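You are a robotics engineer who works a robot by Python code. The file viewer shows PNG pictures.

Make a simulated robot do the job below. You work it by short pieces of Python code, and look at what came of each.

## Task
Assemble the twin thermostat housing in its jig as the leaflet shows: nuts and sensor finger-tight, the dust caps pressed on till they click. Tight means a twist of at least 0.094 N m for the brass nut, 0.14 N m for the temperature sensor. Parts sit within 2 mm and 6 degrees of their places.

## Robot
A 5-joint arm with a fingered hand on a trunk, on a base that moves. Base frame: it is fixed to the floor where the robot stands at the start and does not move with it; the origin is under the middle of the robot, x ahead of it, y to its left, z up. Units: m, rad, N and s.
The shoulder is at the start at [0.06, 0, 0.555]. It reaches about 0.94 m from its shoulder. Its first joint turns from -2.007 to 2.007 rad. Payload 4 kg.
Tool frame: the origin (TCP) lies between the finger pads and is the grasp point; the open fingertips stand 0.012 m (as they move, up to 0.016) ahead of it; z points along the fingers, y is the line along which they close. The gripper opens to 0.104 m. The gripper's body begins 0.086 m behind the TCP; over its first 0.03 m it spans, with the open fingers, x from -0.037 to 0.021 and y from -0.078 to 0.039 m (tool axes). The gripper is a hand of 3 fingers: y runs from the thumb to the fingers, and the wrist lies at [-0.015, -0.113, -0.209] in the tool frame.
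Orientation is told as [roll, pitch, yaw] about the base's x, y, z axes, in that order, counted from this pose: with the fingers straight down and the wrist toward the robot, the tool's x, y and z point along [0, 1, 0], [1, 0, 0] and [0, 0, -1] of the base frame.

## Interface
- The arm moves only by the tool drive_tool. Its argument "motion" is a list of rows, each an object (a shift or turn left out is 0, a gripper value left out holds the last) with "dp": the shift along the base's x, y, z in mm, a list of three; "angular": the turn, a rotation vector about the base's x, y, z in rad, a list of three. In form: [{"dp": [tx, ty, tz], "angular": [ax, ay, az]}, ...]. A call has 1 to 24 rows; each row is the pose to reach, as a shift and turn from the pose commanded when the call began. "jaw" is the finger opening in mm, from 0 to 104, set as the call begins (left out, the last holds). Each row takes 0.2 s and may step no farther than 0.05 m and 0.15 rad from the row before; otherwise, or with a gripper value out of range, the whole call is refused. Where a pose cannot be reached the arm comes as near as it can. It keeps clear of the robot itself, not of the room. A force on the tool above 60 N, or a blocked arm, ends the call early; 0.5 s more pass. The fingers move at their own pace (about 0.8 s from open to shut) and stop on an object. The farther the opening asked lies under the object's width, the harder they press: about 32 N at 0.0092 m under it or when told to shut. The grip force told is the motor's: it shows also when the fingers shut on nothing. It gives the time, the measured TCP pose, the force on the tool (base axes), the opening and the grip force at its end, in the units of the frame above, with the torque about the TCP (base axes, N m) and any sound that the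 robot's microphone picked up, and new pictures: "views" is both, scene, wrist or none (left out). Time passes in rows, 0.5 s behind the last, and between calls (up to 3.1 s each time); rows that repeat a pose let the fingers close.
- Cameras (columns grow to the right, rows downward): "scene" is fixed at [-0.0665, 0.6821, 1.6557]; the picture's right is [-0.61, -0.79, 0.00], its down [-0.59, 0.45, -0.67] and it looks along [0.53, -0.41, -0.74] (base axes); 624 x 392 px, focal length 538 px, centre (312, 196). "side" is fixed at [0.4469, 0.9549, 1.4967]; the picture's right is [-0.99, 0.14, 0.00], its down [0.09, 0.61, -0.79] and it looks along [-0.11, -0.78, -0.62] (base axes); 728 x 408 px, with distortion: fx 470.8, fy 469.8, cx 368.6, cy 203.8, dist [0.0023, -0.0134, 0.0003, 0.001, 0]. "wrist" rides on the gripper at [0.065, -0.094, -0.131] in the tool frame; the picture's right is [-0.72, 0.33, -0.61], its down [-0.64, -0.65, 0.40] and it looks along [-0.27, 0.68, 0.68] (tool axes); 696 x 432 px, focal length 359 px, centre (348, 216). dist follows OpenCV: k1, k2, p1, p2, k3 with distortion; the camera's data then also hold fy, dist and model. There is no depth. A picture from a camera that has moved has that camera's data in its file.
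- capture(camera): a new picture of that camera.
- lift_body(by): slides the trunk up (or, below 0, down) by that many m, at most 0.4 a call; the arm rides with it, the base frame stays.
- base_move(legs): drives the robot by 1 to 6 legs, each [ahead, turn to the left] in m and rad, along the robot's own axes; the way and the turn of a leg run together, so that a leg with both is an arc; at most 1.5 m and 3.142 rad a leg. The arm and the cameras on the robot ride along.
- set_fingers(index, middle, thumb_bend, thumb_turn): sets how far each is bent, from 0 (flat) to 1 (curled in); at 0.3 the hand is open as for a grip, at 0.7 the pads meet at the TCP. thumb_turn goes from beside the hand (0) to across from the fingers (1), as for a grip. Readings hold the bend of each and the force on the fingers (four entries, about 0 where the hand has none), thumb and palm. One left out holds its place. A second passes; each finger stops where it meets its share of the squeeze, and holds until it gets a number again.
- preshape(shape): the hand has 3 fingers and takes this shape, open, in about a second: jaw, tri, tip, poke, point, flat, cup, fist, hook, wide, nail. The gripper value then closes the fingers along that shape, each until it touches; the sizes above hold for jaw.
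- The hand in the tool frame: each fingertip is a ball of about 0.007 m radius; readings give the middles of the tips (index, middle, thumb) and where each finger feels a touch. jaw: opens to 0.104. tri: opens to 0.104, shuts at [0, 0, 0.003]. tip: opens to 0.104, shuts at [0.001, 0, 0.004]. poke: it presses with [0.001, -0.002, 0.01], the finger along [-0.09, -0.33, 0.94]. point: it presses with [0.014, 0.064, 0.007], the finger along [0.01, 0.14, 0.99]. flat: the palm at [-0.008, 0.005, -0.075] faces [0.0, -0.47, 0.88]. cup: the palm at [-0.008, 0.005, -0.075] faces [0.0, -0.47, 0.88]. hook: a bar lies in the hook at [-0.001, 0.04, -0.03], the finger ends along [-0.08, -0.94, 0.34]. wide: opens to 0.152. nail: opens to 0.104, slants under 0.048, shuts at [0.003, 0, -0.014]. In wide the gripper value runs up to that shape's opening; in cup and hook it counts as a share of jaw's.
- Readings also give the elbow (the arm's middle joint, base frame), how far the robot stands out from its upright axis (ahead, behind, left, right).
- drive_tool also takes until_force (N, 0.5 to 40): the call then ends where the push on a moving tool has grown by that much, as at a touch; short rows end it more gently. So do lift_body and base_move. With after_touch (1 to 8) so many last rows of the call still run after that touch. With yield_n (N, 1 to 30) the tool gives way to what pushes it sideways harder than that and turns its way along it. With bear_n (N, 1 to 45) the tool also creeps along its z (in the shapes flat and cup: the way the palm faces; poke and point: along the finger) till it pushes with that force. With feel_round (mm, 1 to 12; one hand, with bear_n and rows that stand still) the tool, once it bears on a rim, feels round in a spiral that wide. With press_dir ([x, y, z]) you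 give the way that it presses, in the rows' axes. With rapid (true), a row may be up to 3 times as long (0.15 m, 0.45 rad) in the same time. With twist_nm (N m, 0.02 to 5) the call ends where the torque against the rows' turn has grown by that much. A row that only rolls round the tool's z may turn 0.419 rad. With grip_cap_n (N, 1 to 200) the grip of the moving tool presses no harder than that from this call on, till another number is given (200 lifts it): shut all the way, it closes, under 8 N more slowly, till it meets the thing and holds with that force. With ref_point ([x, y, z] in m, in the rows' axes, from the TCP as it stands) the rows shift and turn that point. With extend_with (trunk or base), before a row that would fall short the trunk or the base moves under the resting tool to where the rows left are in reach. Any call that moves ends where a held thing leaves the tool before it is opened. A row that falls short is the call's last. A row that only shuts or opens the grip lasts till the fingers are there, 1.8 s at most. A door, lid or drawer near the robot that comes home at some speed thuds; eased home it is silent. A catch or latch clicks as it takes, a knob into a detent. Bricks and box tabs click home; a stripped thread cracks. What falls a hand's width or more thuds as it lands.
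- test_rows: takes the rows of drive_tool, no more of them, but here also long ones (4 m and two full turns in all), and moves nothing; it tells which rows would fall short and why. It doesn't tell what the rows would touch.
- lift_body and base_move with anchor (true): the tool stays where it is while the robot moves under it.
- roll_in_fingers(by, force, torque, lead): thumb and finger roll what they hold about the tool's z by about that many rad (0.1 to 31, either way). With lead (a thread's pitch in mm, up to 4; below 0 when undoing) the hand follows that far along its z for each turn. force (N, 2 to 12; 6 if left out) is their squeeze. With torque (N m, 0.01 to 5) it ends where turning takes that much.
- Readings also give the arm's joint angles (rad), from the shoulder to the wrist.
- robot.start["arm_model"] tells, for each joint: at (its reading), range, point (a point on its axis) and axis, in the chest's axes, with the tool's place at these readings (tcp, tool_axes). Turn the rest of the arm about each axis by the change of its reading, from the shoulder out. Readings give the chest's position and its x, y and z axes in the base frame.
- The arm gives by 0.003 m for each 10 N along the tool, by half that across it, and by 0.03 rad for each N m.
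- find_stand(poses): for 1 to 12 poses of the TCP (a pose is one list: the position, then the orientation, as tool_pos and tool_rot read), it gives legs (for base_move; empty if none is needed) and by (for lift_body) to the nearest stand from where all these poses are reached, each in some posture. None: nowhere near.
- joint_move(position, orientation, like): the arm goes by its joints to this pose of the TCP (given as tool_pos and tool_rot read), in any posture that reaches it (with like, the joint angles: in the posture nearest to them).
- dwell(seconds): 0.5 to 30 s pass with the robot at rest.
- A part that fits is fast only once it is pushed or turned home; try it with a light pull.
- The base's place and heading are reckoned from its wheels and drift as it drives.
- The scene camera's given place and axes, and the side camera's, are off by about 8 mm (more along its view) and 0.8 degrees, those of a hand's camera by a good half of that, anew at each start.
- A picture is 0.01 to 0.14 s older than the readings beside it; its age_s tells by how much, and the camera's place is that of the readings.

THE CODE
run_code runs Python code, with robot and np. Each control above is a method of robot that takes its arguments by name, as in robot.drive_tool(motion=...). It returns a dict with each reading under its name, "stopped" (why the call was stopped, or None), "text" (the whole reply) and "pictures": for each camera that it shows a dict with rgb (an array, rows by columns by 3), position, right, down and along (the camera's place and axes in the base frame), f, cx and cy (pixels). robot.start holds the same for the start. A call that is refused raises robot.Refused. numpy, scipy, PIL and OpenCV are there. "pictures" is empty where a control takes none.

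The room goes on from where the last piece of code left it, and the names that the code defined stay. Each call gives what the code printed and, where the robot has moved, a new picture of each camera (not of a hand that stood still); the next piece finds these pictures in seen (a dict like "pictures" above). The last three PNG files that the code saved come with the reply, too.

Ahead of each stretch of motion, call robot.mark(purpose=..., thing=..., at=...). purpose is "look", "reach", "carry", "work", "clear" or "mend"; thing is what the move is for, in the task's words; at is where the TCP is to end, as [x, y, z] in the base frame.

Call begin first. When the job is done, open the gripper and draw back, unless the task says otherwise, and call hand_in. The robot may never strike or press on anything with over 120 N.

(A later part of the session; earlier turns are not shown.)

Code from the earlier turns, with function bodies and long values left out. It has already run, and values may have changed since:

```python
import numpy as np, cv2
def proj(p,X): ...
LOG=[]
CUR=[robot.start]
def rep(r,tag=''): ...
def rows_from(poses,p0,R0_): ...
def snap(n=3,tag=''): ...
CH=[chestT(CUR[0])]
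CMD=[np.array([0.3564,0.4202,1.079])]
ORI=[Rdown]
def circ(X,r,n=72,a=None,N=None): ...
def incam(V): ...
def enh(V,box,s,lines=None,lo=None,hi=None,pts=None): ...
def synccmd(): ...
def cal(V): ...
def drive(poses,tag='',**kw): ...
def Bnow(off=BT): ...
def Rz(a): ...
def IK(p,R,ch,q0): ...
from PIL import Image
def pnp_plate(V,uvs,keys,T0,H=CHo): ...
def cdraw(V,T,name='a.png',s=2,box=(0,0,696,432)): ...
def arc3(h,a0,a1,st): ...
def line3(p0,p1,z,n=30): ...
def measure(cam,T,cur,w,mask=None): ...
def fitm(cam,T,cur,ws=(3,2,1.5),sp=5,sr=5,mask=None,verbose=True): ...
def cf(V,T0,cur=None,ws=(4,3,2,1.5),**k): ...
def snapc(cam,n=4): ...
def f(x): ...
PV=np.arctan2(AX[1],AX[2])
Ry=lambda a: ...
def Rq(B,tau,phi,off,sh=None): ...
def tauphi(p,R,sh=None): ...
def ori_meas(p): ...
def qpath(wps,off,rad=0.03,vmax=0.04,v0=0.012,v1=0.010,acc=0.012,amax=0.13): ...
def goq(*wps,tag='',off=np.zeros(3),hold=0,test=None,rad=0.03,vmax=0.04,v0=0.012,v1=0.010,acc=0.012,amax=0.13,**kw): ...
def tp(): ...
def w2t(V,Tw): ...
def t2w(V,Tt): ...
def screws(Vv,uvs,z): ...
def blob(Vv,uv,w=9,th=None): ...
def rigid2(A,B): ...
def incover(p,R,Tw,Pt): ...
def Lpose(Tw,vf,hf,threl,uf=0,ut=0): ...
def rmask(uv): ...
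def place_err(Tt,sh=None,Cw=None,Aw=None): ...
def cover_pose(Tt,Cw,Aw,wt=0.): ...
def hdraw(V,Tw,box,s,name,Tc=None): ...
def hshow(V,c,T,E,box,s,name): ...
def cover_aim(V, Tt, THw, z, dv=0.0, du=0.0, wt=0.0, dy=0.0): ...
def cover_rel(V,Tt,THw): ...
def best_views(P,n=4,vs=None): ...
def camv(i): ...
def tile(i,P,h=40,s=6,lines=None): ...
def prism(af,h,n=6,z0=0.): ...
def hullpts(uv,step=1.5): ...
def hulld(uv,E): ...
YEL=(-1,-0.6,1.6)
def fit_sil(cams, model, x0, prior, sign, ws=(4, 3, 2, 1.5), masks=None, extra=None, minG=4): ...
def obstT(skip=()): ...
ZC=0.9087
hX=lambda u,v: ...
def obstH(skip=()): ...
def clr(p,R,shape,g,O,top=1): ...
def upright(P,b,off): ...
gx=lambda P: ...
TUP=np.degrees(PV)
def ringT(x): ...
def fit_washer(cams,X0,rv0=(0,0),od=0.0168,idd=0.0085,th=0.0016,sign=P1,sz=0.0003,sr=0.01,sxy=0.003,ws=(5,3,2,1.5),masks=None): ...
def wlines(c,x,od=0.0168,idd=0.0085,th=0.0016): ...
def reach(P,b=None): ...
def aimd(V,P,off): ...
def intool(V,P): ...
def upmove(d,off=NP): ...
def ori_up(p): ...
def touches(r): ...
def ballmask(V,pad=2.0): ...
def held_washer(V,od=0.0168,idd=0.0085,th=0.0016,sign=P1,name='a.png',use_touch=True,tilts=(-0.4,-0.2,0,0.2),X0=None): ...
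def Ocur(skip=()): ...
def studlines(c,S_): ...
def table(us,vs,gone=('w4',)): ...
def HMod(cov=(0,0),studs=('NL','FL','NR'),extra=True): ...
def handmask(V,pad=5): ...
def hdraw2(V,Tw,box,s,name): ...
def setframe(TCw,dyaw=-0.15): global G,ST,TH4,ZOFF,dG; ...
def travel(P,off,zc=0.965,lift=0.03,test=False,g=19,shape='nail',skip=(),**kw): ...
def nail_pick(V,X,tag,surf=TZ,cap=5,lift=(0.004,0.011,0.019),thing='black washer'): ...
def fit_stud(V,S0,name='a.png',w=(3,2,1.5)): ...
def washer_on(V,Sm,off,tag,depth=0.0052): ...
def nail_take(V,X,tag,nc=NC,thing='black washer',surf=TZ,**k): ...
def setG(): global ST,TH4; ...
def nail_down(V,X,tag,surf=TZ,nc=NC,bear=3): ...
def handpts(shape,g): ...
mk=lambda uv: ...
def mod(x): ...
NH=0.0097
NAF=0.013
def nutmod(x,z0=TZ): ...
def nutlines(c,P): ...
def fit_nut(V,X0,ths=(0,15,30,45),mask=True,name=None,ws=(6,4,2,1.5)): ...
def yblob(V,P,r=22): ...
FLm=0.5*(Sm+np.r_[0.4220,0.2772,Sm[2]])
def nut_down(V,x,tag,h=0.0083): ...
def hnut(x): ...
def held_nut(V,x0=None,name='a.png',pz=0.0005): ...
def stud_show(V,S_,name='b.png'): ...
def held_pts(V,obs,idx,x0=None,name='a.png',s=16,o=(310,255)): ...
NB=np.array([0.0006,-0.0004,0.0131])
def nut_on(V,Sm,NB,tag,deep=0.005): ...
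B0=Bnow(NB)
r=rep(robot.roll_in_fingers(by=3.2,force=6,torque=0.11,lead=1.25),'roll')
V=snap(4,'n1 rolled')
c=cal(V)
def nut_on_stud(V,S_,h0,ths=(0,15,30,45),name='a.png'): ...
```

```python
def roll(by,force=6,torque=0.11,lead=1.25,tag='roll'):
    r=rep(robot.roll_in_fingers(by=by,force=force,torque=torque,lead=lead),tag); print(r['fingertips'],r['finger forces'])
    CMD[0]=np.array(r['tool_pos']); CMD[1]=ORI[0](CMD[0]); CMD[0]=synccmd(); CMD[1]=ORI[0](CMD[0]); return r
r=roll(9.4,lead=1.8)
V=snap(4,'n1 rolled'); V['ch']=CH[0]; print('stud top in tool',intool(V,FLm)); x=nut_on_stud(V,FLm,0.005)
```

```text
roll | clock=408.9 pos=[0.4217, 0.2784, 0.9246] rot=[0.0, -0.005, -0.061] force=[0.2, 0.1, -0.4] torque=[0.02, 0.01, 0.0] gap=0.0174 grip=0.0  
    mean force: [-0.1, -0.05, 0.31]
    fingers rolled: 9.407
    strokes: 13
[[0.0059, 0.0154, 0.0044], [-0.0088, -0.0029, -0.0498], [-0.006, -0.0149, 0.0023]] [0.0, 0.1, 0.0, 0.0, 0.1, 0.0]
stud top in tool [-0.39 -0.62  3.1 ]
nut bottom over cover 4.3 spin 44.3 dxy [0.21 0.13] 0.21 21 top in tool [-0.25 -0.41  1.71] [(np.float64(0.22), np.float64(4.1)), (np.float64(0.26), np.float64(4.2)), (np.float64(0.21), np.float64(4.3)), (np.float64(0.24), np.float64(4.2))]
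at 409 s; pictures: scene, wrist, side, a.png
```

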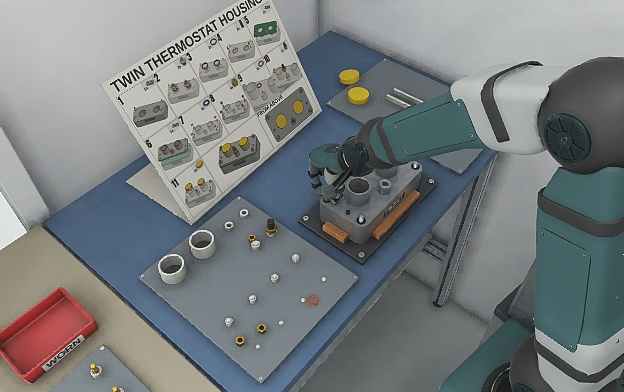

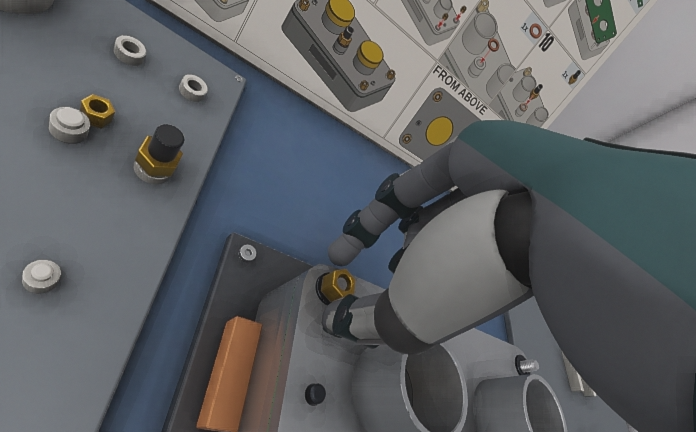

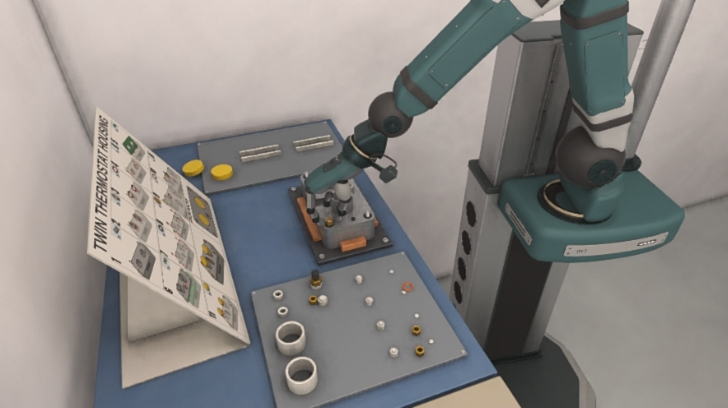

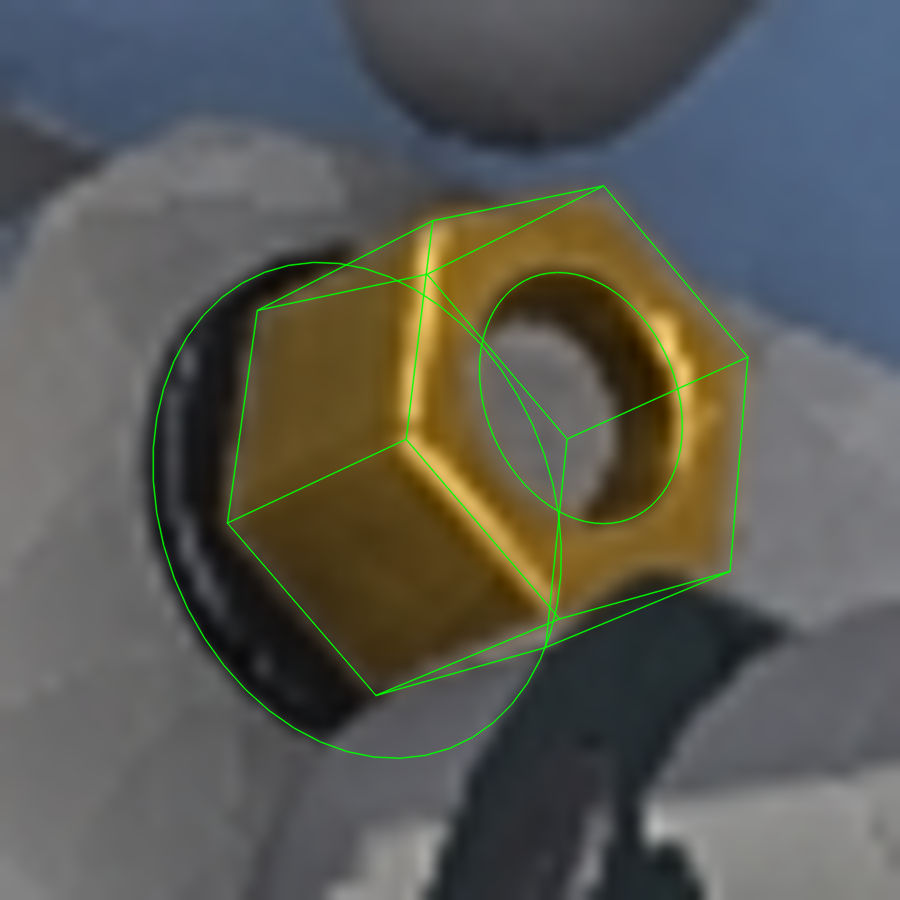

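```python
r=roll(12,force=8,torque=0.11,lead=1.6); print(r['text'])
V=snap(4,'n1 rolled'); V['ch']=CH[0]; print('stud top in tool',intool(V,FLm)); x=nut_on_stud(V,FLm,0.0025)
```

```text
roll | clock=436.7 pos=[0.4202, 0.2773, 0.9225] rot=[0.0, -0.003, -0.061] force=[-2.2, 1.4, 7.1] torque=[0.06, 0.14, -0.01] gap=0.0097 grip=9.0 STOP: the wrist has no room to roll
    mean force: [-0.93, 0.04, 3.77]
    touch: [[-0.0001, 0.0059, 0.0037], -, [0.0018, -0.0099, 0.0069]]
    fingers rolled: 7.435
    strokes: 10
    stopped: the wrist has no room to roll
[[0.0006, 0.0113, 0.0041], [-0.0079, -0.0027, -0.058], [-0.0001, -0.0123, 0.0028]] [7.8, 0.0, 0.0, 0.0, 15.9, 0.0]
clock: 436.7
tool_pos: [0.4202, 0.2773, 0.9225]
tool_rot: [0.0, -0.003, -0.061]
contact_force: [-2.2, 1.4, 7.1]
mean force: [-0.93, 0.04, 3.77]
ft_torque: [0.06, 0.14, -0.01]
finger_gap: 0.0097
grasp_force: 9.0
shape: tip
bend: [0.67, 1.0, 0.67, 1.0]
finger forces: [7.8, 0.0, 0.0, 0.0, 15.9, 0.0]
fingertips: [[0.0006, 0.0113, 0.0041], [-0.0079, -0.0027, -0.058], [-0.0001, -0.0123, 0.0028]]
touch: [[-0.0001, 0.0059, 0.0037], -, [0.0018, -0.0099, 0.0069]]
joint angles: [1.71, 0.182, 0.0, 2.227, 0.0, 0.084, 0.0]
elbow: [0.0421, 0.2877, 1.3681]
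trunk travel left (down, up): [-0.555, 0.435]
robot x, y, heading: [-0.053, 0.2378, 1.645]
stands out: [0.286, 0.286, 0.326, 0.517]
chest position: [-0.0528, 0.233, 1.0408]
chest axes: [[-0.0765, 0.9971, -0.0001], [-0.9971, -0.0765, -0.0006], [-0.0006, 0.0, 1.0]]
fingers rolled: 7.435
strokes: 10
stopped: the wrist has no room to roll
stud top in tool [-0.24 -0.13  0.42]
nut bottom over cover 2.25 spin 55.7 dxy [-0.08 -0.13] 0.09 12 top in tool [-0.38 -0.2   1.06] [(np.float64(0.14), np.float64(2.2)), (np.float64(0.09), np.float64(2.3)), (np.float64(0.12), np.float64(2.3)), (np.float64(0.11), np.float64(2.3))]
at 437 s; pictures: scene, wrist, side, a.png
```

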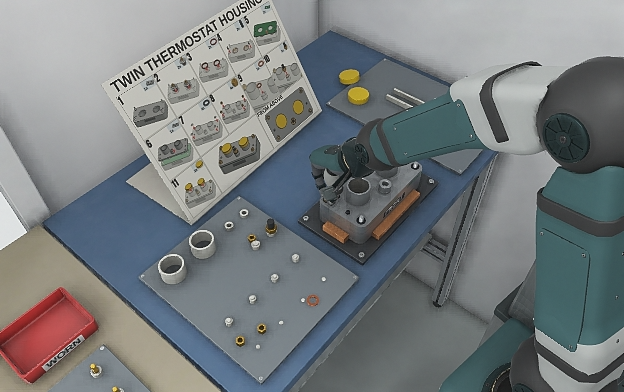

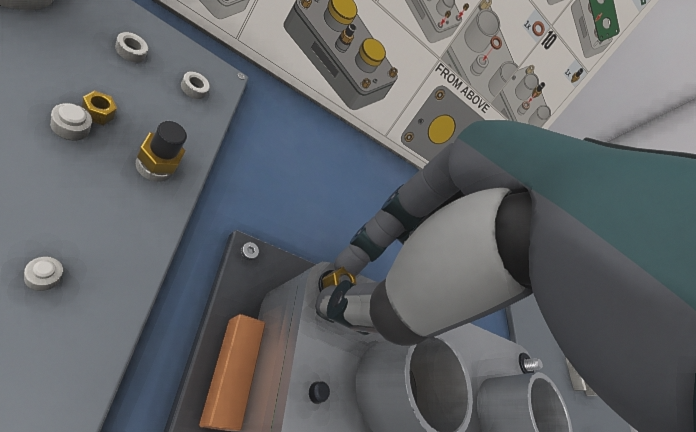

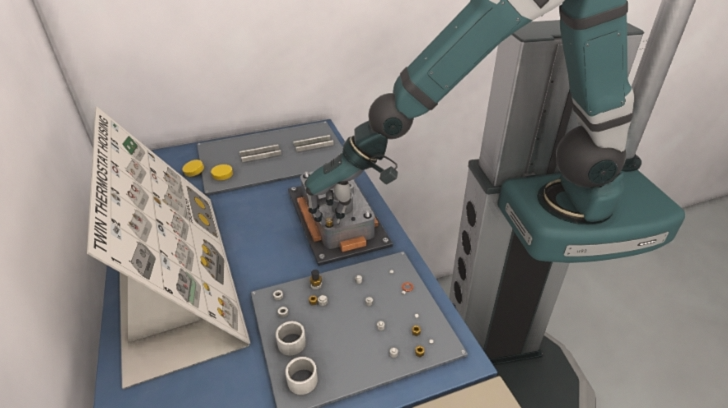

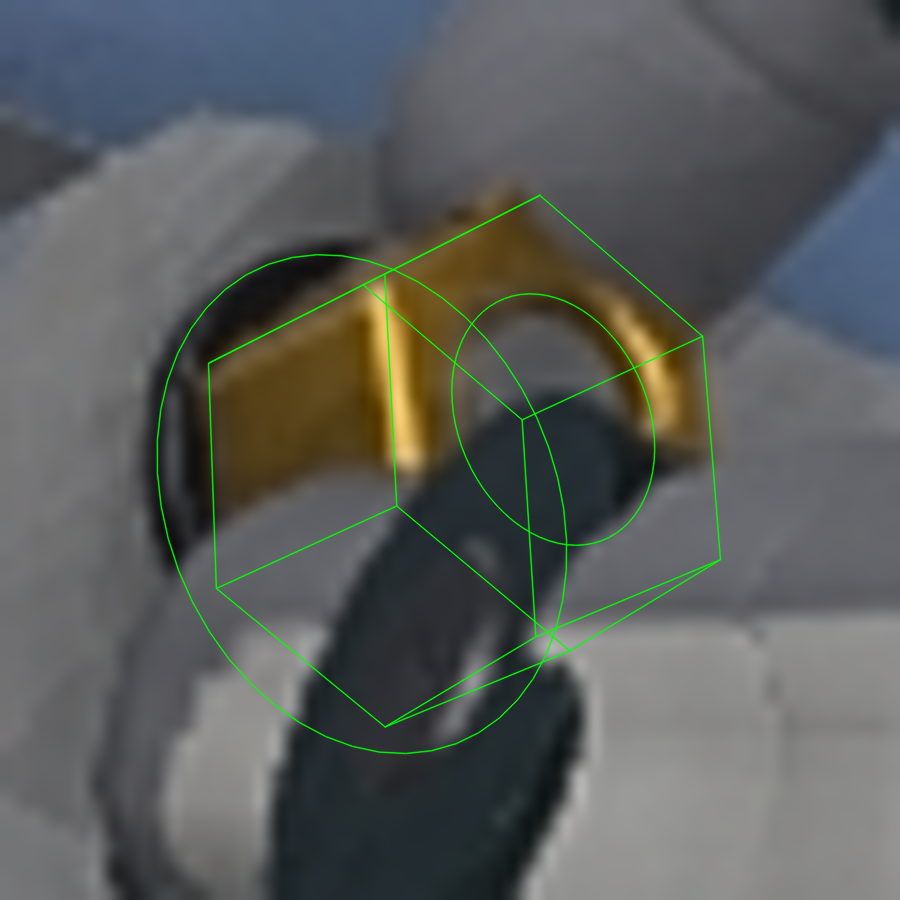

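```python
q=robot.capture(camera='side'); print([k for k in q]); print(q['text'])
print(CMD[0],CUR[0]['tool_pos'],TUP)
S_=FLm; PC=np.array([0.0003,-0.0005,0.0035])
for ph in (-30,-20,-10,0,10,20,30):
    p,R=Rq(np.r_[S_[:2],ZC+0.0108],PV,np.radians(ph),PC); y=R[:,1]
    print(ph,'yaw',np.degrees(np.arctan2(y[1],y[0])).round(1),'pinch slope',np.degrees(np.arcsin(y[2])).round(1),'tilt',np.degrees(np.arcsin(R[2,0])).round(1),clr(p,R,'tip',10,Ocur(('FL',)),top=2))
```

```text
['stopped', 'text', 'taken', 'pictures']
taken
[0.4206 0.2782 0.9217] [0.4202, 0.2773, 0.9225] 37.04125216153844
-30 yaw -29.3 pinch slope -3.7 tilt 17.5 [(7.3, 'mDIP', 'neckL'), (8.8, 'mmid', 'neckL')]
-20 yaw -21.0 pinch slope -1.7 tilt 11.9 [(10.1, 'mDIP', 'neckL'), (13.2, 'mmid', 'neckL')]
-10 yaw -12.4 pinch slope -0.4 tilt 6.0 [(13.8, 'mDIP', 'neckL'), (17.9, 'mmid', 'neckL')]
0 yaw -3.7 pinch slope 0.0 tilt 0.0 [(18.0, 'mDIP', 'neckL'), (19.8, 'tIP', 'neckL')]
10 yaw 5.1 pinch slope -0.4 tilt -6.0 [(17.3, 'tIP', 'neckL'), (20.1, 'tprox', 'neckL')]
20 yaw 13.8 pinch slope -1.7 tilt -11.9 [(15.2, 'tIP', 'neckL'), (19.2, 'tprox', 'neckL')]
30 yaw 22.4 pinch slope -3.7 tilt -17.5 [(13.7, 'tIP', 'neckL'), (18.3, 'tprox', 'neckL')]
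at 437 s; pictures: none, as the robot has not moved
```

```python
r=drive([(CMD[0]+[0,0,0.0017],CMD[1])],'ease up'); print(r['fingertips'],r['finger forces'])
r=roll(2.0,force=12,torque=0.10,lead=0.3); print(r['text'].split('\n')[-4:])
V=snap(4,'n1 rolled'); V['ch']=CH[0]; print('stud top in tool',intool(V,FLm)); x=nut_on_stud(V,FLm,0.0025)
```

```text
ease up | clock=437.4 pos=[0.4205, 0.277, 0.923] rot=[-0.001, -0.003, -0.061] force=[-1.5, 1.6, -0.5] torque=[0.01, -0.03, 0.01] gap=0.0086 grip=6.4  
    touch: [[0.0005, 0.0062, 0.0039], -, [-0.0006, -0.0066, 0.0036]]
    joints allow a turn about the tool's z of: [0.0, 0.0]
[[0.0006, 0.0113, 0.0041], [-0.0085, -0.0019, -0.0597], [-0.0001, -0.0123, 0.0028]] [5.6, 0.0, 0.1, 0.0, 7.5, 0.0]
roll | clock=447.2 pos=[0.4199, 0.2772, 0.9223] rot=[0.0, -0.007, -0.062] force=[-0.3, 0.8, 4.7] torque=[0.01, 0.03, -0.04] gap=0.0112 grip=9.4 STOP: the wrist has no room to roll
    mean force: [-0.32, 0.43, 4.24]
    touch: [[0.0021, 0.0078, 0.0049], -, [0.0012, -0.0105, 0.0064]]
    fingers rolled: 0.995
    strokes: 2
    stopped: the wrist has no room to roll
[[0.0007, 0.0112, 0.0034], [-0.0091, -0.0015, -0.0593], [0.0014, -0.0118, 0.0036]] [8.0, 0.1, 0.0, 0.0, 11.3, 0.1]
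['chest axes: [[-0.0765, 0.9971, 0.0], [-0.9971, -0.0765, -0.0003], [-0.0003, 0.0, 1.0]]', 'fingers rolled: 0.995', 'strokes: 2', 'stopped: the wrist has no room to roll']
stud top in tool [-0.18  0.5  -0.22]
nut bottom over cover 2.24 spin 41.7 dxy [-0.05 -0.07] 0.06 11 top in tool [-0.25  0.45  0.44] [(np.float64(0.08), np.float64(2.1)), (np.float64(0.06), np.float64(2.2)), (np.float64(0.07), np.float64(2.2)), (np.float64(0.07), np.float64(2.2))]
at 447 s; pictures: scene, wrist, side, a.png
```

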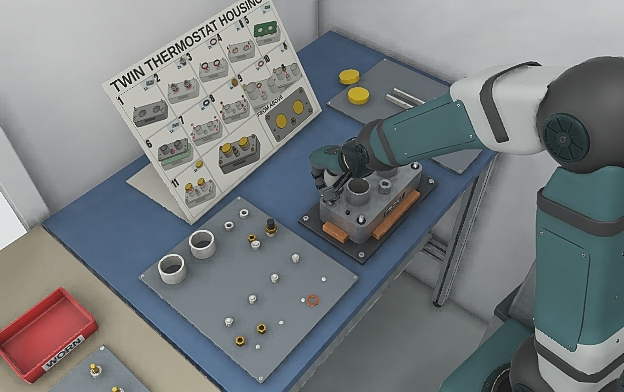

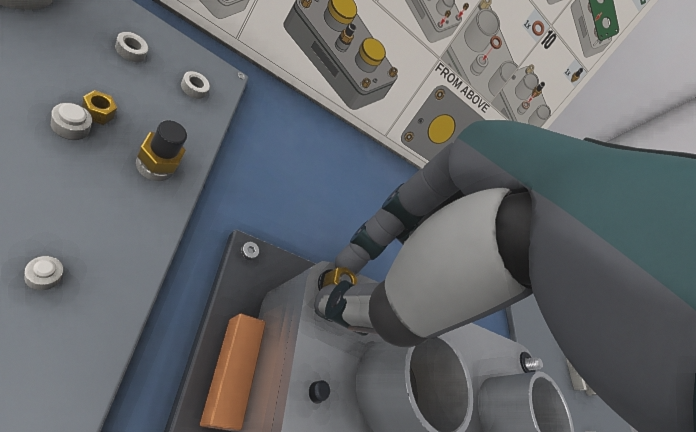

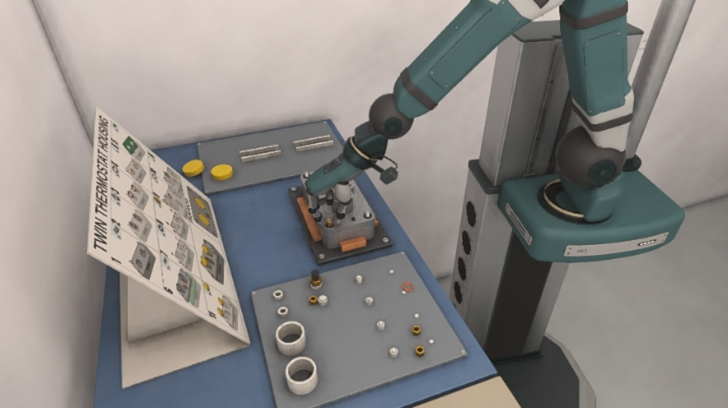

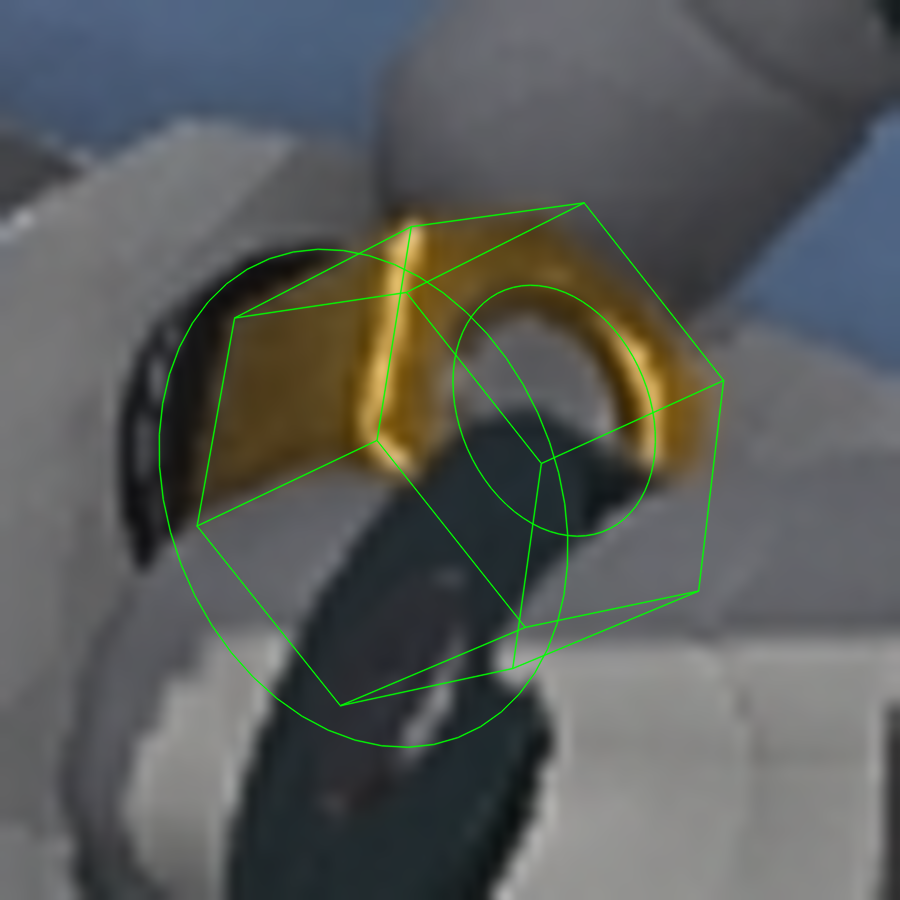

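```python
PC=np.array([0.0006,-0.0005,0.0035]); print(CMD[0])
Bc=Bnow(PC); Bc[2]=np.array(CUR[0]['tool_pos'])[2]-0.0035+0.0016; print(Bc)
def rollposes(B,phs): return [Rq(B,PV,np.radians(p),PC) for p in phs]
r=drive(rollposes(Bc,(0,4,11,18,24,27)),'wind back',jaw=20,grip_cap_n=20); print(r['fingertips'],r['finger forces'])
V=snap(4,'n1 wound'); V['ch']=CH[0]; print('nut top in tool',intool(V,np.r_[FLm[:2],ZC+0.0119])); x=nut_on_stud(V,FLm,0.0022)
```

```text
[0.4202 0.2778 0.9214]
[0.4197 0.2784 0.9204]
wind back | clock=449.1 pos=[0.4198, 0.2802, 0.9248] rot=[-0.278, 0.051, 0.351] force=[0.3, 0.8, 0.1] torque=[0.01, 0.0, -0.02] gap=0.0193 grip=0.0  
    joints allow a turn about the tool's z of: [0.0, 0.0]
[[0.0, 0.0173, 0.0037], [-0.0092, -0.0035, -0.048], [0.0006, -0.0181, 0.004]] [0.0, 0.0, 0.1, 0.1, 0.0, 0.1]
nut top in tool [-0.49 -0.23  4.15]
nut bottom over cover 2.98 spin 39.8 dxy [ 0.   -0.31] 0.21 32 top in tool [-0.98 -0.37  3.48] [(np.float64(0.21), np.float64(3.0)), (np.float64(0.21), np.float64(3.0)), (np.float64(0.22), np.float64(3.0)), (np.float64(0.22), np.float64(3.0))]
at 450 s; pictures: scene, wrist, side, a.png
```

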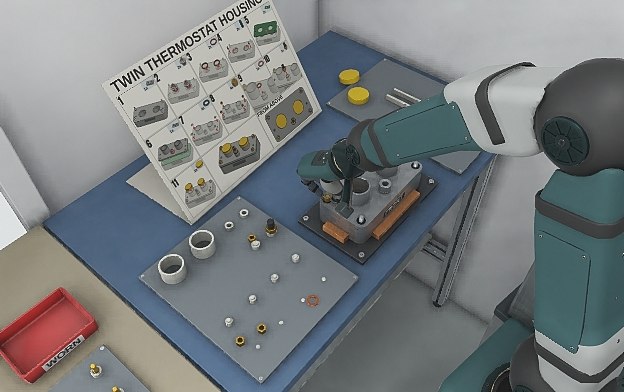

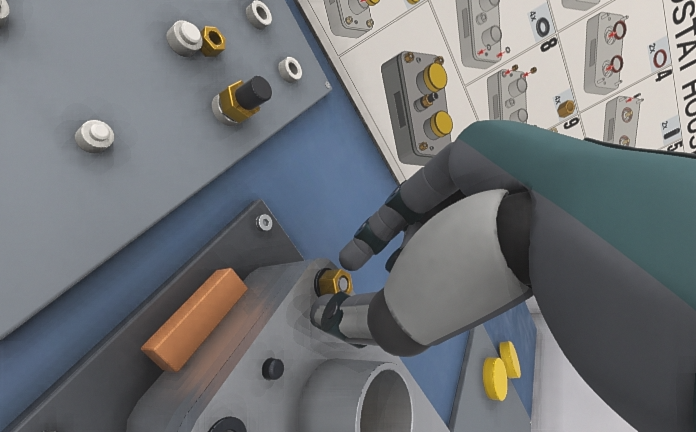

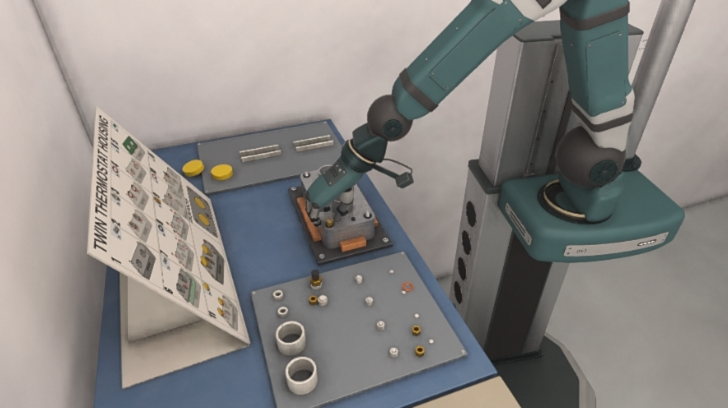

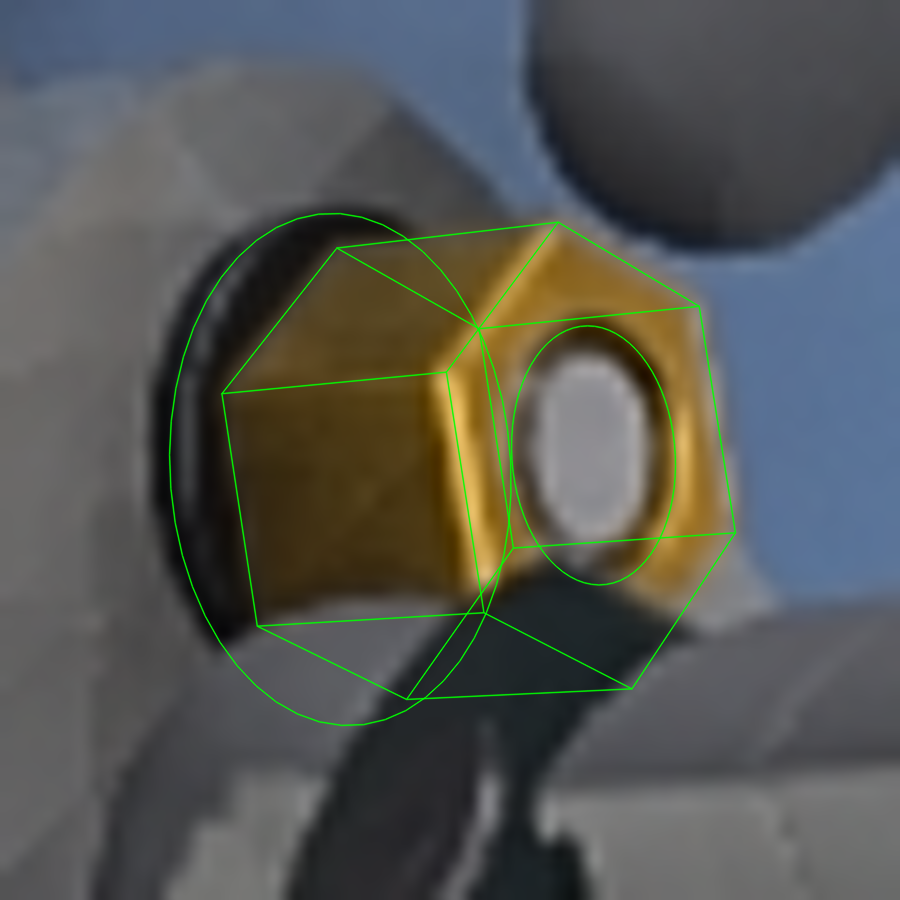

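```python
Bc2=aimd(V,[x[0],x[1],ZC+x[3]+NH-0.0021],PC); print((Bc2-Bc)*1e3)
r=drive(rollposes(Bc2,(27,27,27,27)),'grip nut',jaw=0,grip_cap_n=15); print(r['fingertips'],r['finger forces'])
r=drive(rollposes(Bc2,(23,19,15,15)),'turn'); print(r['fingertips'],r['finger forces'])
V=snap(4,'n1 turn'); V['ch']=CH[0]; x=nut_on_stud(V,FLm,0.0022,ths=(10,25,40))
```

```text
[ 0.6641 -1.3682 -1.6592]
grip nut | clock=450.9 pos=[0.4213, 0.2786, 0.9212] rot=[-0.281, 0.05, 0.347] force=[0.8, -1.2, 0.3] torque=[0.02, -0.08, 0.02] gap=0.0099 grip=7.0  
    mean force: [0.77, -0.75, 0.34]
    touch: [[0.0018, 0.01, 0.0078], -, [0.0012, -0.0077, 0.0018]]
    joints allow a turn about the tool's z of: [0.0, 0.0]
[[0.0007, 0.0106, 0.003], [-0.0093, -0.0028, -0.052], [-0.0004, -0.0126, 0.0033]] [10.1, 0.1, 0.0, 0.0, 9.9, 0.1]
turn | clock=452.2 pos=[0.4215, 0.2781, 0.9214] rot=[-0.157, 0.01, 0.165] force=[0.1, -0.5, 0.8] torque=[0.0, 0.03, 0.03] gap=0.0095 grip=7.2  
    touch: [[-0.0007, 0.0067, 0.0047], -, [-0.0005, -0.0088, 0.0025]]
    joints allow a turn about the tool's z of: [0.0, 0.0]
[[0.0007, 0.0106, 0.003], [-0.0091, -0.0015, -0.059], [-0.0009, -0.0137, 0.0036]] [7.1, 0.0, 0.1, 0.0, 7.2, 0.0]
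nut bottom over cover 2.49 spin 37.0 dxy [-0.05 -0.09] 0.07 15 top in tool [-0.29 -0.95  1.23] [(np.float64(0.08), np.float64(2.5)), (np.float64(0.08), np.float64(2.5)), (np.float64(0.07), np.float64(2.5))]
at 452 s; pictures: scene, wrist, side, a.png
```

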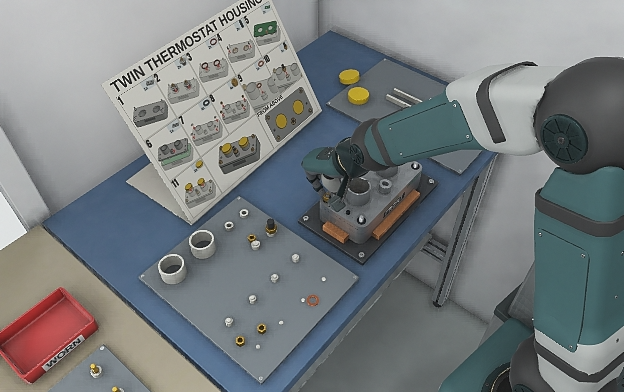

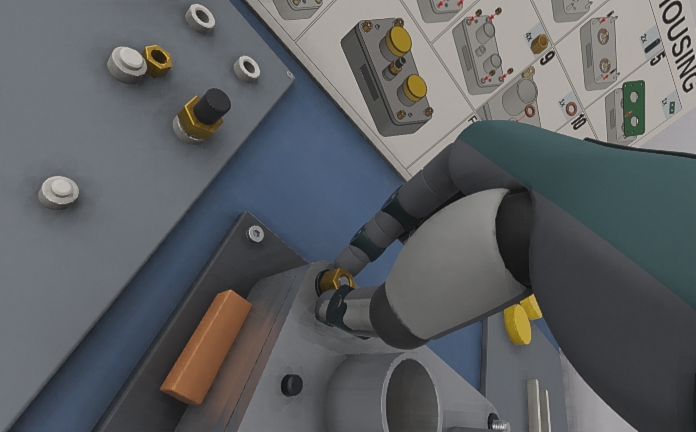

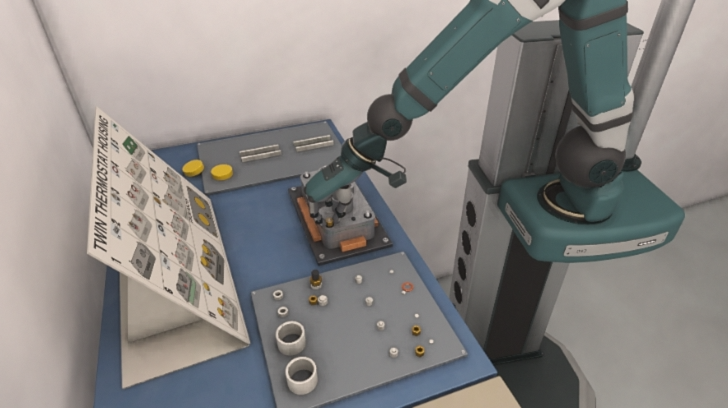

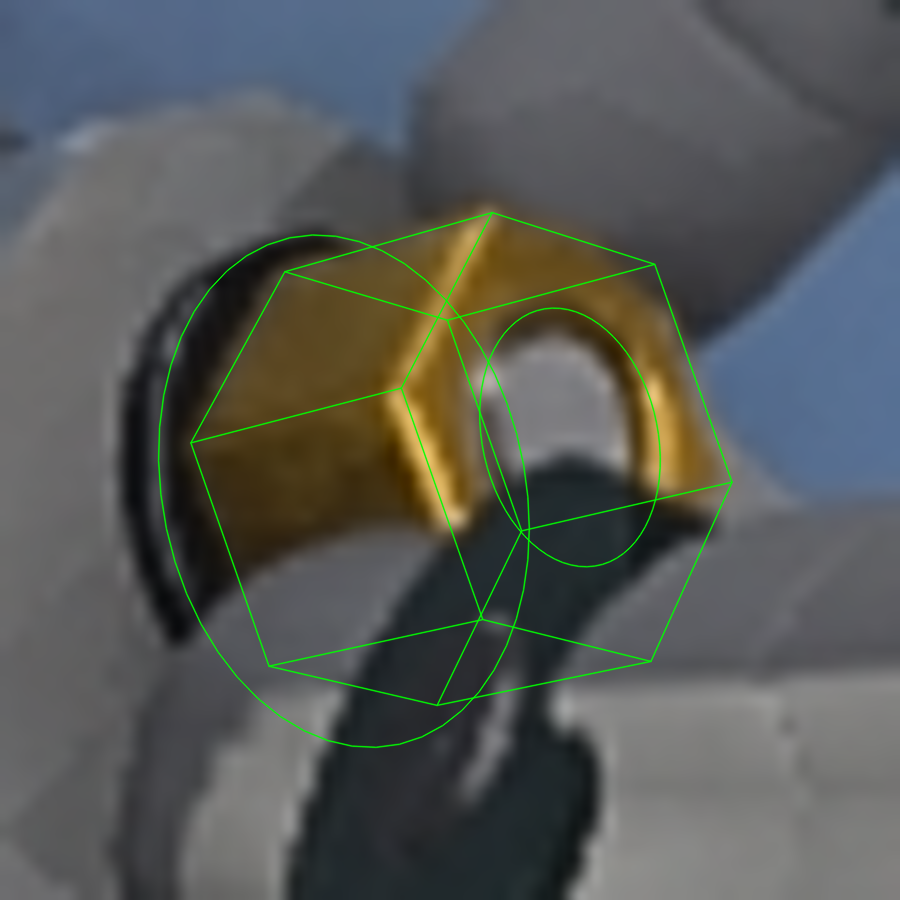

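```python
for t,r_ in LOG:
    if r_.get('grasp_force',0)>9.5: print(t,r_['shape'],r_['finger_gap'],r_['grasp_force'],r_['finger forces'],touches(r_))
r=drive(rollposes(Bc2,(10,5,0,0)),'turn'); print(r['fingertips'],r['finger forces'])
V=snap(4,'n1 turn'); V['ch']=CH[0]; x=nut_on_stud(V,FLm,0.0022,ths=(10,25,40))
```

```text
lift jaw 0.0052 14.4 [0.1, 6.6, 0.1, 0.0, 10.2, 0.0] [None, [-0.009, 0.0073, 0.0055], [-0.0005, -0.0038, 0.0023]]
over boreR jaw 0.0045 14.1 [0.1, 6.8, 0.0, 0.0, 10.7, 0.0] [None, [-0.0097, 0.006, 0.0047], [-0.0004, -0.0039, 0.0031]]
in bore jaw 0.0045 14.2 [0.0, 6.9, 0.0, 0.1, 10.9, 0.0] [None, [-0.0096, 0.0062, 0.0044], [-0.0012, -0.0037, 0.001]]
seat jaw 0.0045 13.8 [0.1, 6.7, 0.0, 0.1, 10.7, 0.0] [None, [-0.0109, 0.0052, 0.005], [-0.0014, -0.0042, 0.0023]]
seat jaw 0.0044 13.8 [0.0, 7.5, 0.0, 0.0, 11.2, 0.0] [None, [-0.0115, 0.0049, 0.0057], [-0.0011, -0.0049, 0.002]]
grip tip 0.0052 10.5 [9.6, 0.1, 0.1, 0.1, 9.4, 0.1] [[0.0, 0.0055, 0.0043], None, [0.0011, -0.0065, 0.0029]]
over boreL tip 0.0057 10.2 [9.4, 0.1, 0.0, 0.0, 9.4, 0.0] [[-0.0001, 0.0049, 0.0035], None, [0.001, -0.0071, 0.0029]]
seat th2 tip 0.0058 10.2 [9.8, 0.0, 0.1, 0.0, 10.3, 0.0] [[0.0, 0.0056, 0.0036], None, [0.0014, -0.0067, 0.0026]]
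grip wide 0.1 10.5 [5.9, 3.4, 0.0, 0.0, 10.0, 0.1] [[0.0059, 0.0509, -0.0005], [-0.0104, 0.0508, 0.005], [-0.0006, -0.055, 0.0023]]
lift gasket wide 0.0841 10.1 [0.1, 0.0, 0.0, 0.0, 0.0, 0.1] None
shut tri 0.0152 32.3 [5.7, 2.1, 0.0, 0.0, 5.1, 0.0] [[0.0105, 0.009, 0.0091], [-0.0067, 0.0063, 0.0038], [-0.0012, -0.0144, 0.0029]]
dwell tri 0.0134 23.9 [19.8, 8.6, 0.0, 0.0, 23.4, 0.0] [[0.0094, 0.0085, 0.005], [-0.0101, 0.0042, 0.0014], [-0.0001, -0.0107, 0.0019]]
dwell tri 0.0129 32.3 [16.5, 16.9, 0.1, 0.0, 21.5, 0.0] [[0.0088, 0.0101, 0.0038], [-0.0064, 0.0055, 0.0038], [-0.0001, -0.0109, 0.0021]]
lift tri 0.0 32.1 [3.3, 0.0, 0.1, 0.1, 0.1, 0.1] [[0.0028, -0.0086, 0.0011], None, None]
shut L tri 0.0401 17.0 [7.5, 8.4, 0.1, 0.1, 15.9, 0.0] [[0.009, 0.0254, 0.0061], [-0.0077, 0.0233, 0.0056], [0.0011, -0.0233, -0.0076]]
test lift tri 0.0398 14.5 [7.2, 8.3, 0.0, 0.0, 15.1, 0.1] [[0.0084, 0.0245, 0.0056], [-0.0095, 0.0226, 0.0064], [0.001, -0.0249, -0.0086]]
carry cover tri 0.0395 13.5 [7.1, 7.8, 0.0, 0.1, 14.1, 0.0] [[0.0089, 0.0251, 0.0054], [-0.008, 0.0232, 0.0067], [-0.0014, -0.023, -0.0067]]
cover over studs tri 0.0395 14.0 [6.7, 8.0, 0.1, 0.0, 14.0, 0.1] [[0.0092, 0.0252, 0.0054], [-0.0086, 0.0225, 0.007], [-0.0014, -0.0243, -0.0055]]
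cover down tri 0.0394 14.2 [7.4, 10.4, 0.0, 0.1, 15.0, 0.1] [[0.0091, 0.0244, 0.0064], [-0.0081, 0.0236, 0.0081], [0.0006, -0.0235, -0.0056]]
close lid tri 0.041 10.1 [6.0, 18.0, 0.0, 0.0, 12.7, 0.0] [[0.0075, 0.0241, 0.0058], [-0.0062, 0.0241, 0.0075], [-0.0001, -0.0268, -0.0072]]
turn | clock=453.4 pos=[0.4213, 0.2758, 0.9223] rot=[0.001, 0.002, -0.07] force=[-0.9, -3.8, 0.8] torque=[-0.02, -0.01, 0.01] gap=0.0088 grip=15.3  
    touch: [[0.0028, 0.0074, 0.0041], -, [0.0004, -0.0081, 0.0032]]
    joints allow a turn about the tool's z of: [0.0, 0.0]
[[0.0007, 0.0106, 0.003], [-0.0091, -0.0015, -0.059], [0.0003, -0.0125, 0.0041]] [10.8, 0.0, 0.1, 0.1, 12.3, 0.0]
nut bottom over cover 1.7 spin 36.7 dxy [-0.1 -0.2] 0.07 18 top in tool [1.56 0.02 1.74] [(np.float64(0.07), np.float64(1.7)), (np.float64(0.07), np.float64(1.7)), (np.float64(0.07), np.float64(1.7))]
at 453 s; pictures: scene, wrist, side, a.png
```

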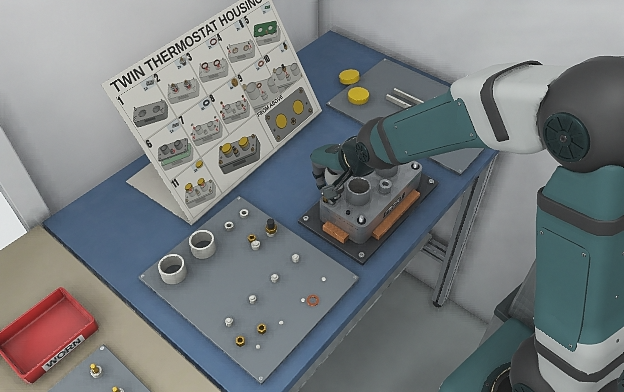

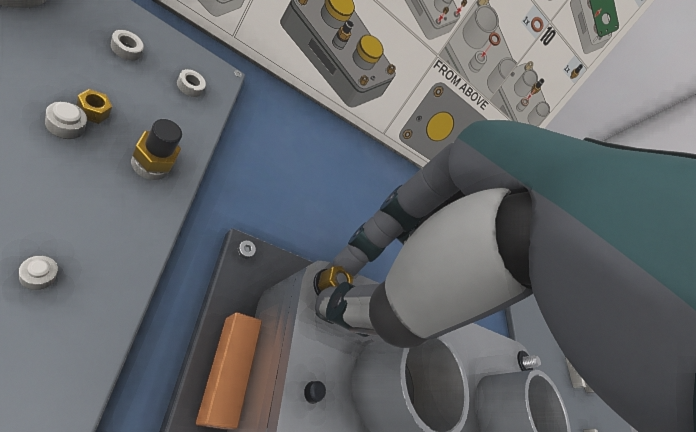

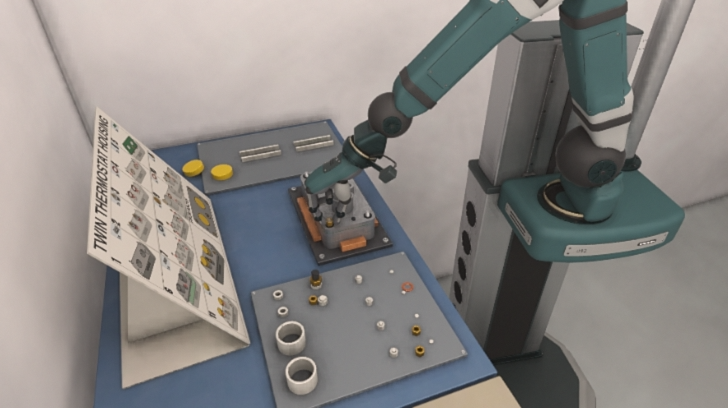

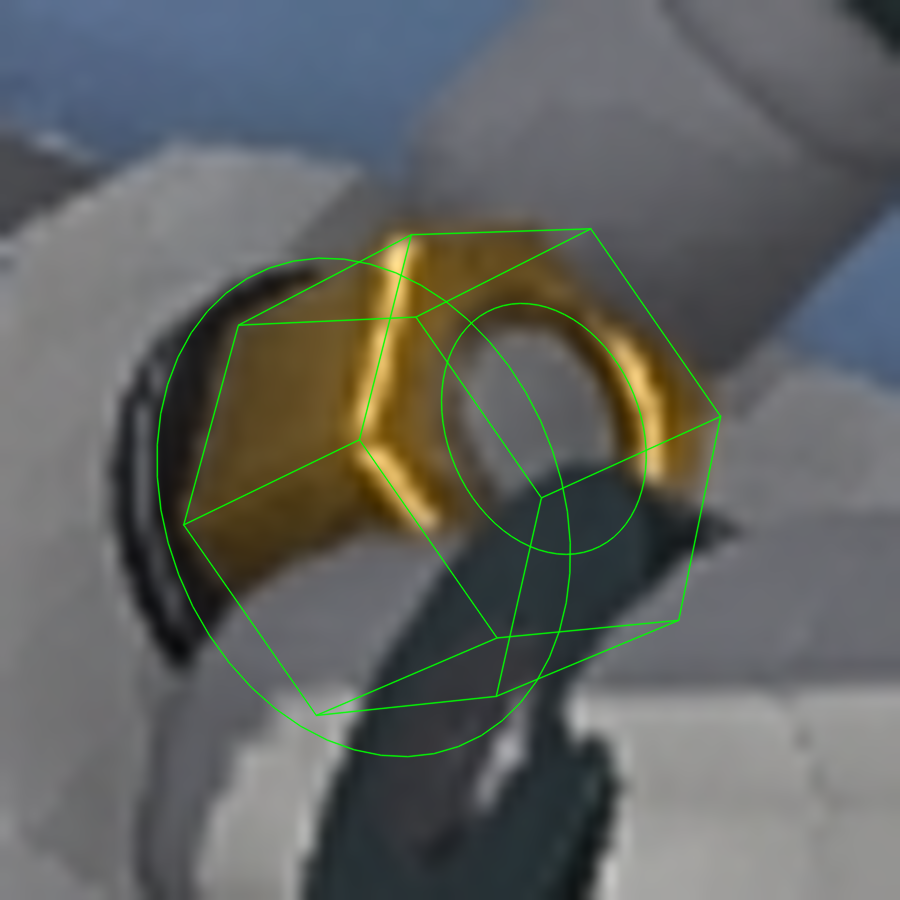

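```python
Bc3=Bc2+[0.0002,0.0014,0]
r=robot.drive_tool(motion=rows_from(rollposes(Bc3,(-6,-13,-20,-27,-33)),*CMD),twist_nm=0.09); rep(r,'twist'); print(r['fingertips'],r['finger forces'],r['joint angles'])
V=snap(4,'n1 turn'); V['ch']=CH[0]; x=nut_on_stud(V,FLm,0.0022,ths=(10,25,40))
```

```text
twist | clock=454.9 pos=[0.4203, 0.2769, 0.9227] rot=[0.338, 0.072, -0.552] force=[0.1, -0.6, 3.3] torque=[-0.05, -0.06, 0.07] gap=0.008 grip=15.4  
    touch: [[-0.0008, 0.0077, 0.0059], -, [-0.002, -0.0079, 0.0036]]
    joints allow a turn about the tool's z of: [0.0, 0.0]
[[0.0009, 0.0098, 0.0038], [-0.0091, -0.0015, -0.059], [-0.0019, -0.0112, 0.0028]] [17.9, 0.1, 0.0, 0.2, 14.4, 0.0] [1.747, 0.171, 0.0, 2.274, 0.0, 0.045, 0.578]
nut bottom over cover 4.28 spin 45.7 dxy [ 0.01 -0.01] 0.14 6 top in tool [ 0.75 -0.61 -0.02] [(np.float64(0.14), np.float64(4.3)), (np.float64(0.25), np.float64(2.8)), (np.float64(0.2), np.float64(4.1))]
at 455 s; pictures: scene, wrist, side, a.png
```

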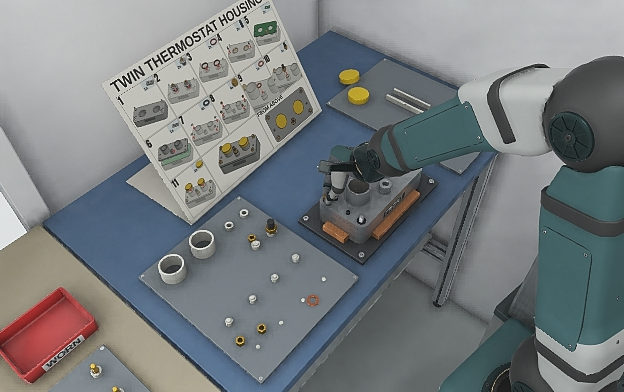

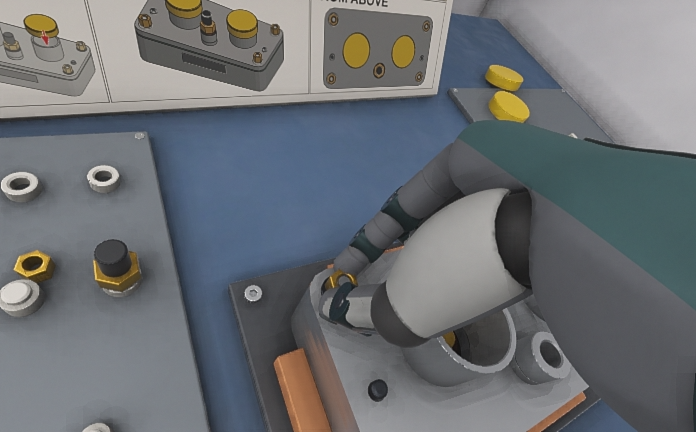

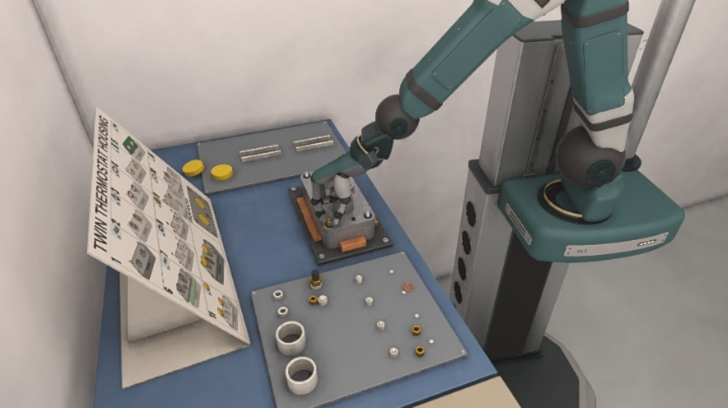

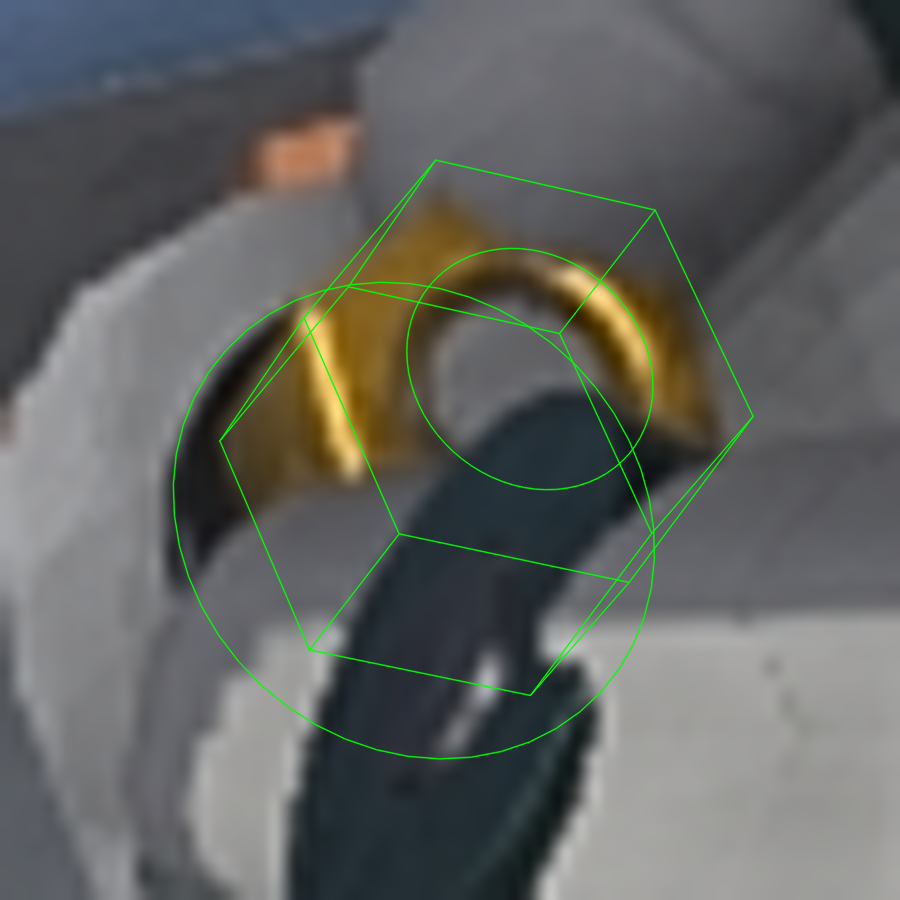

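```python
def tauof(ph): return np.arctan(np.tan(PV)/np.cos(np.radians(ph)))
def rollposes(B,phs,k=1.0): return [Rq(B,PV+k*(tauof(p)-PV),np.radians(p),PC) for p in phs]
CMD[0],CMD[1]=Rq(Bc3,PV,np.radians(-33),PC)
for ph in (-50,-45,-40,-33,-20,0,20,33,40,45):
    p,R=rollposes(Bc3,[ph])[0]; y=R[:,1]
    print(ph,'yaw',np.degrees(np.arctan2(y[1],y[0])).round(1),'slope',np.degrees(np.arcsin(y[2])).round(1),'tilt',np.degrees(np.arcsin(R[2,0])).round(1),clr(p,R,'tip',8,Ocur(('FL',)),top=2))
c=cal(V)
ims=[]
for sp in (28,34,40):
    P=np.r_[FLm[:2],ZC+0.0022]+prism(NAF,NH)@Rz(np.radians(sp)).T; ims.append(enh(V,(312,255,367,305),11,lo=10,hi=200,lines=nutlines(c,P)[1:2]))
Image.fromarray(np.hstack(ims)).save('a.png')
```

```text
-50 yaw -44.2 slope -0.0 tilt 35.7 [(-3.7, 'mDIP', 'neckL'), (-2.8, 'mmid', 'neckL')]
-45 yaw -40.7 slope 0.0 tilt 31.1 [(-0.7, 'mDIP', 'neckL'), (-0.4, 'mmid', 'neckL')]
-40 yaw -37.1 slope -0.0 tilt 26.8 [(1.9, 'mDIP', 'neckL'), (2.5, 'mmid', 'neckL')]
-33 yaw -31.6 slope -0.0 tilt 21.4 [(5.6, 'mDIP', 'neckL'), (6.0, 'mmid', 'neckL')]
-20 yaw -21.0 slope -0.0 tilt 12.4 [(9.2, 'mDIP', 'neckL'), (12.2, 'mmid', 'neckL')]
0 yaw -3.7 slope 0.0 tilt 0.0 [(17.4, 'mDIP', 'neckL'), (19.9, 'tIP', 'neckL')]
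20 yaw 13.8 slope -0.0 tilt -12.4 [(15.6, 'tIP', 'neckL'), (19.6, 'tprox', 'neckL')]
33 yaw 24.9 slope -0.0 tilt -21.4 [(13.9, 'tIP', 'neckL'), (18.5, 'tprox', 'neckL')]
40 yaw 30.6 slope 0.0 tilt -26.8 [(13.3, 'tIP', 'neckL'), (17.9, 'ttip', 'neckL')]
45 yaw 34.5 slope 0.0 tilt -31.1 [(13.0, 'tIP', 'neckL'), (17.4, 'ttip', 'neckL')]
at 455 s; pictures: a.png
```

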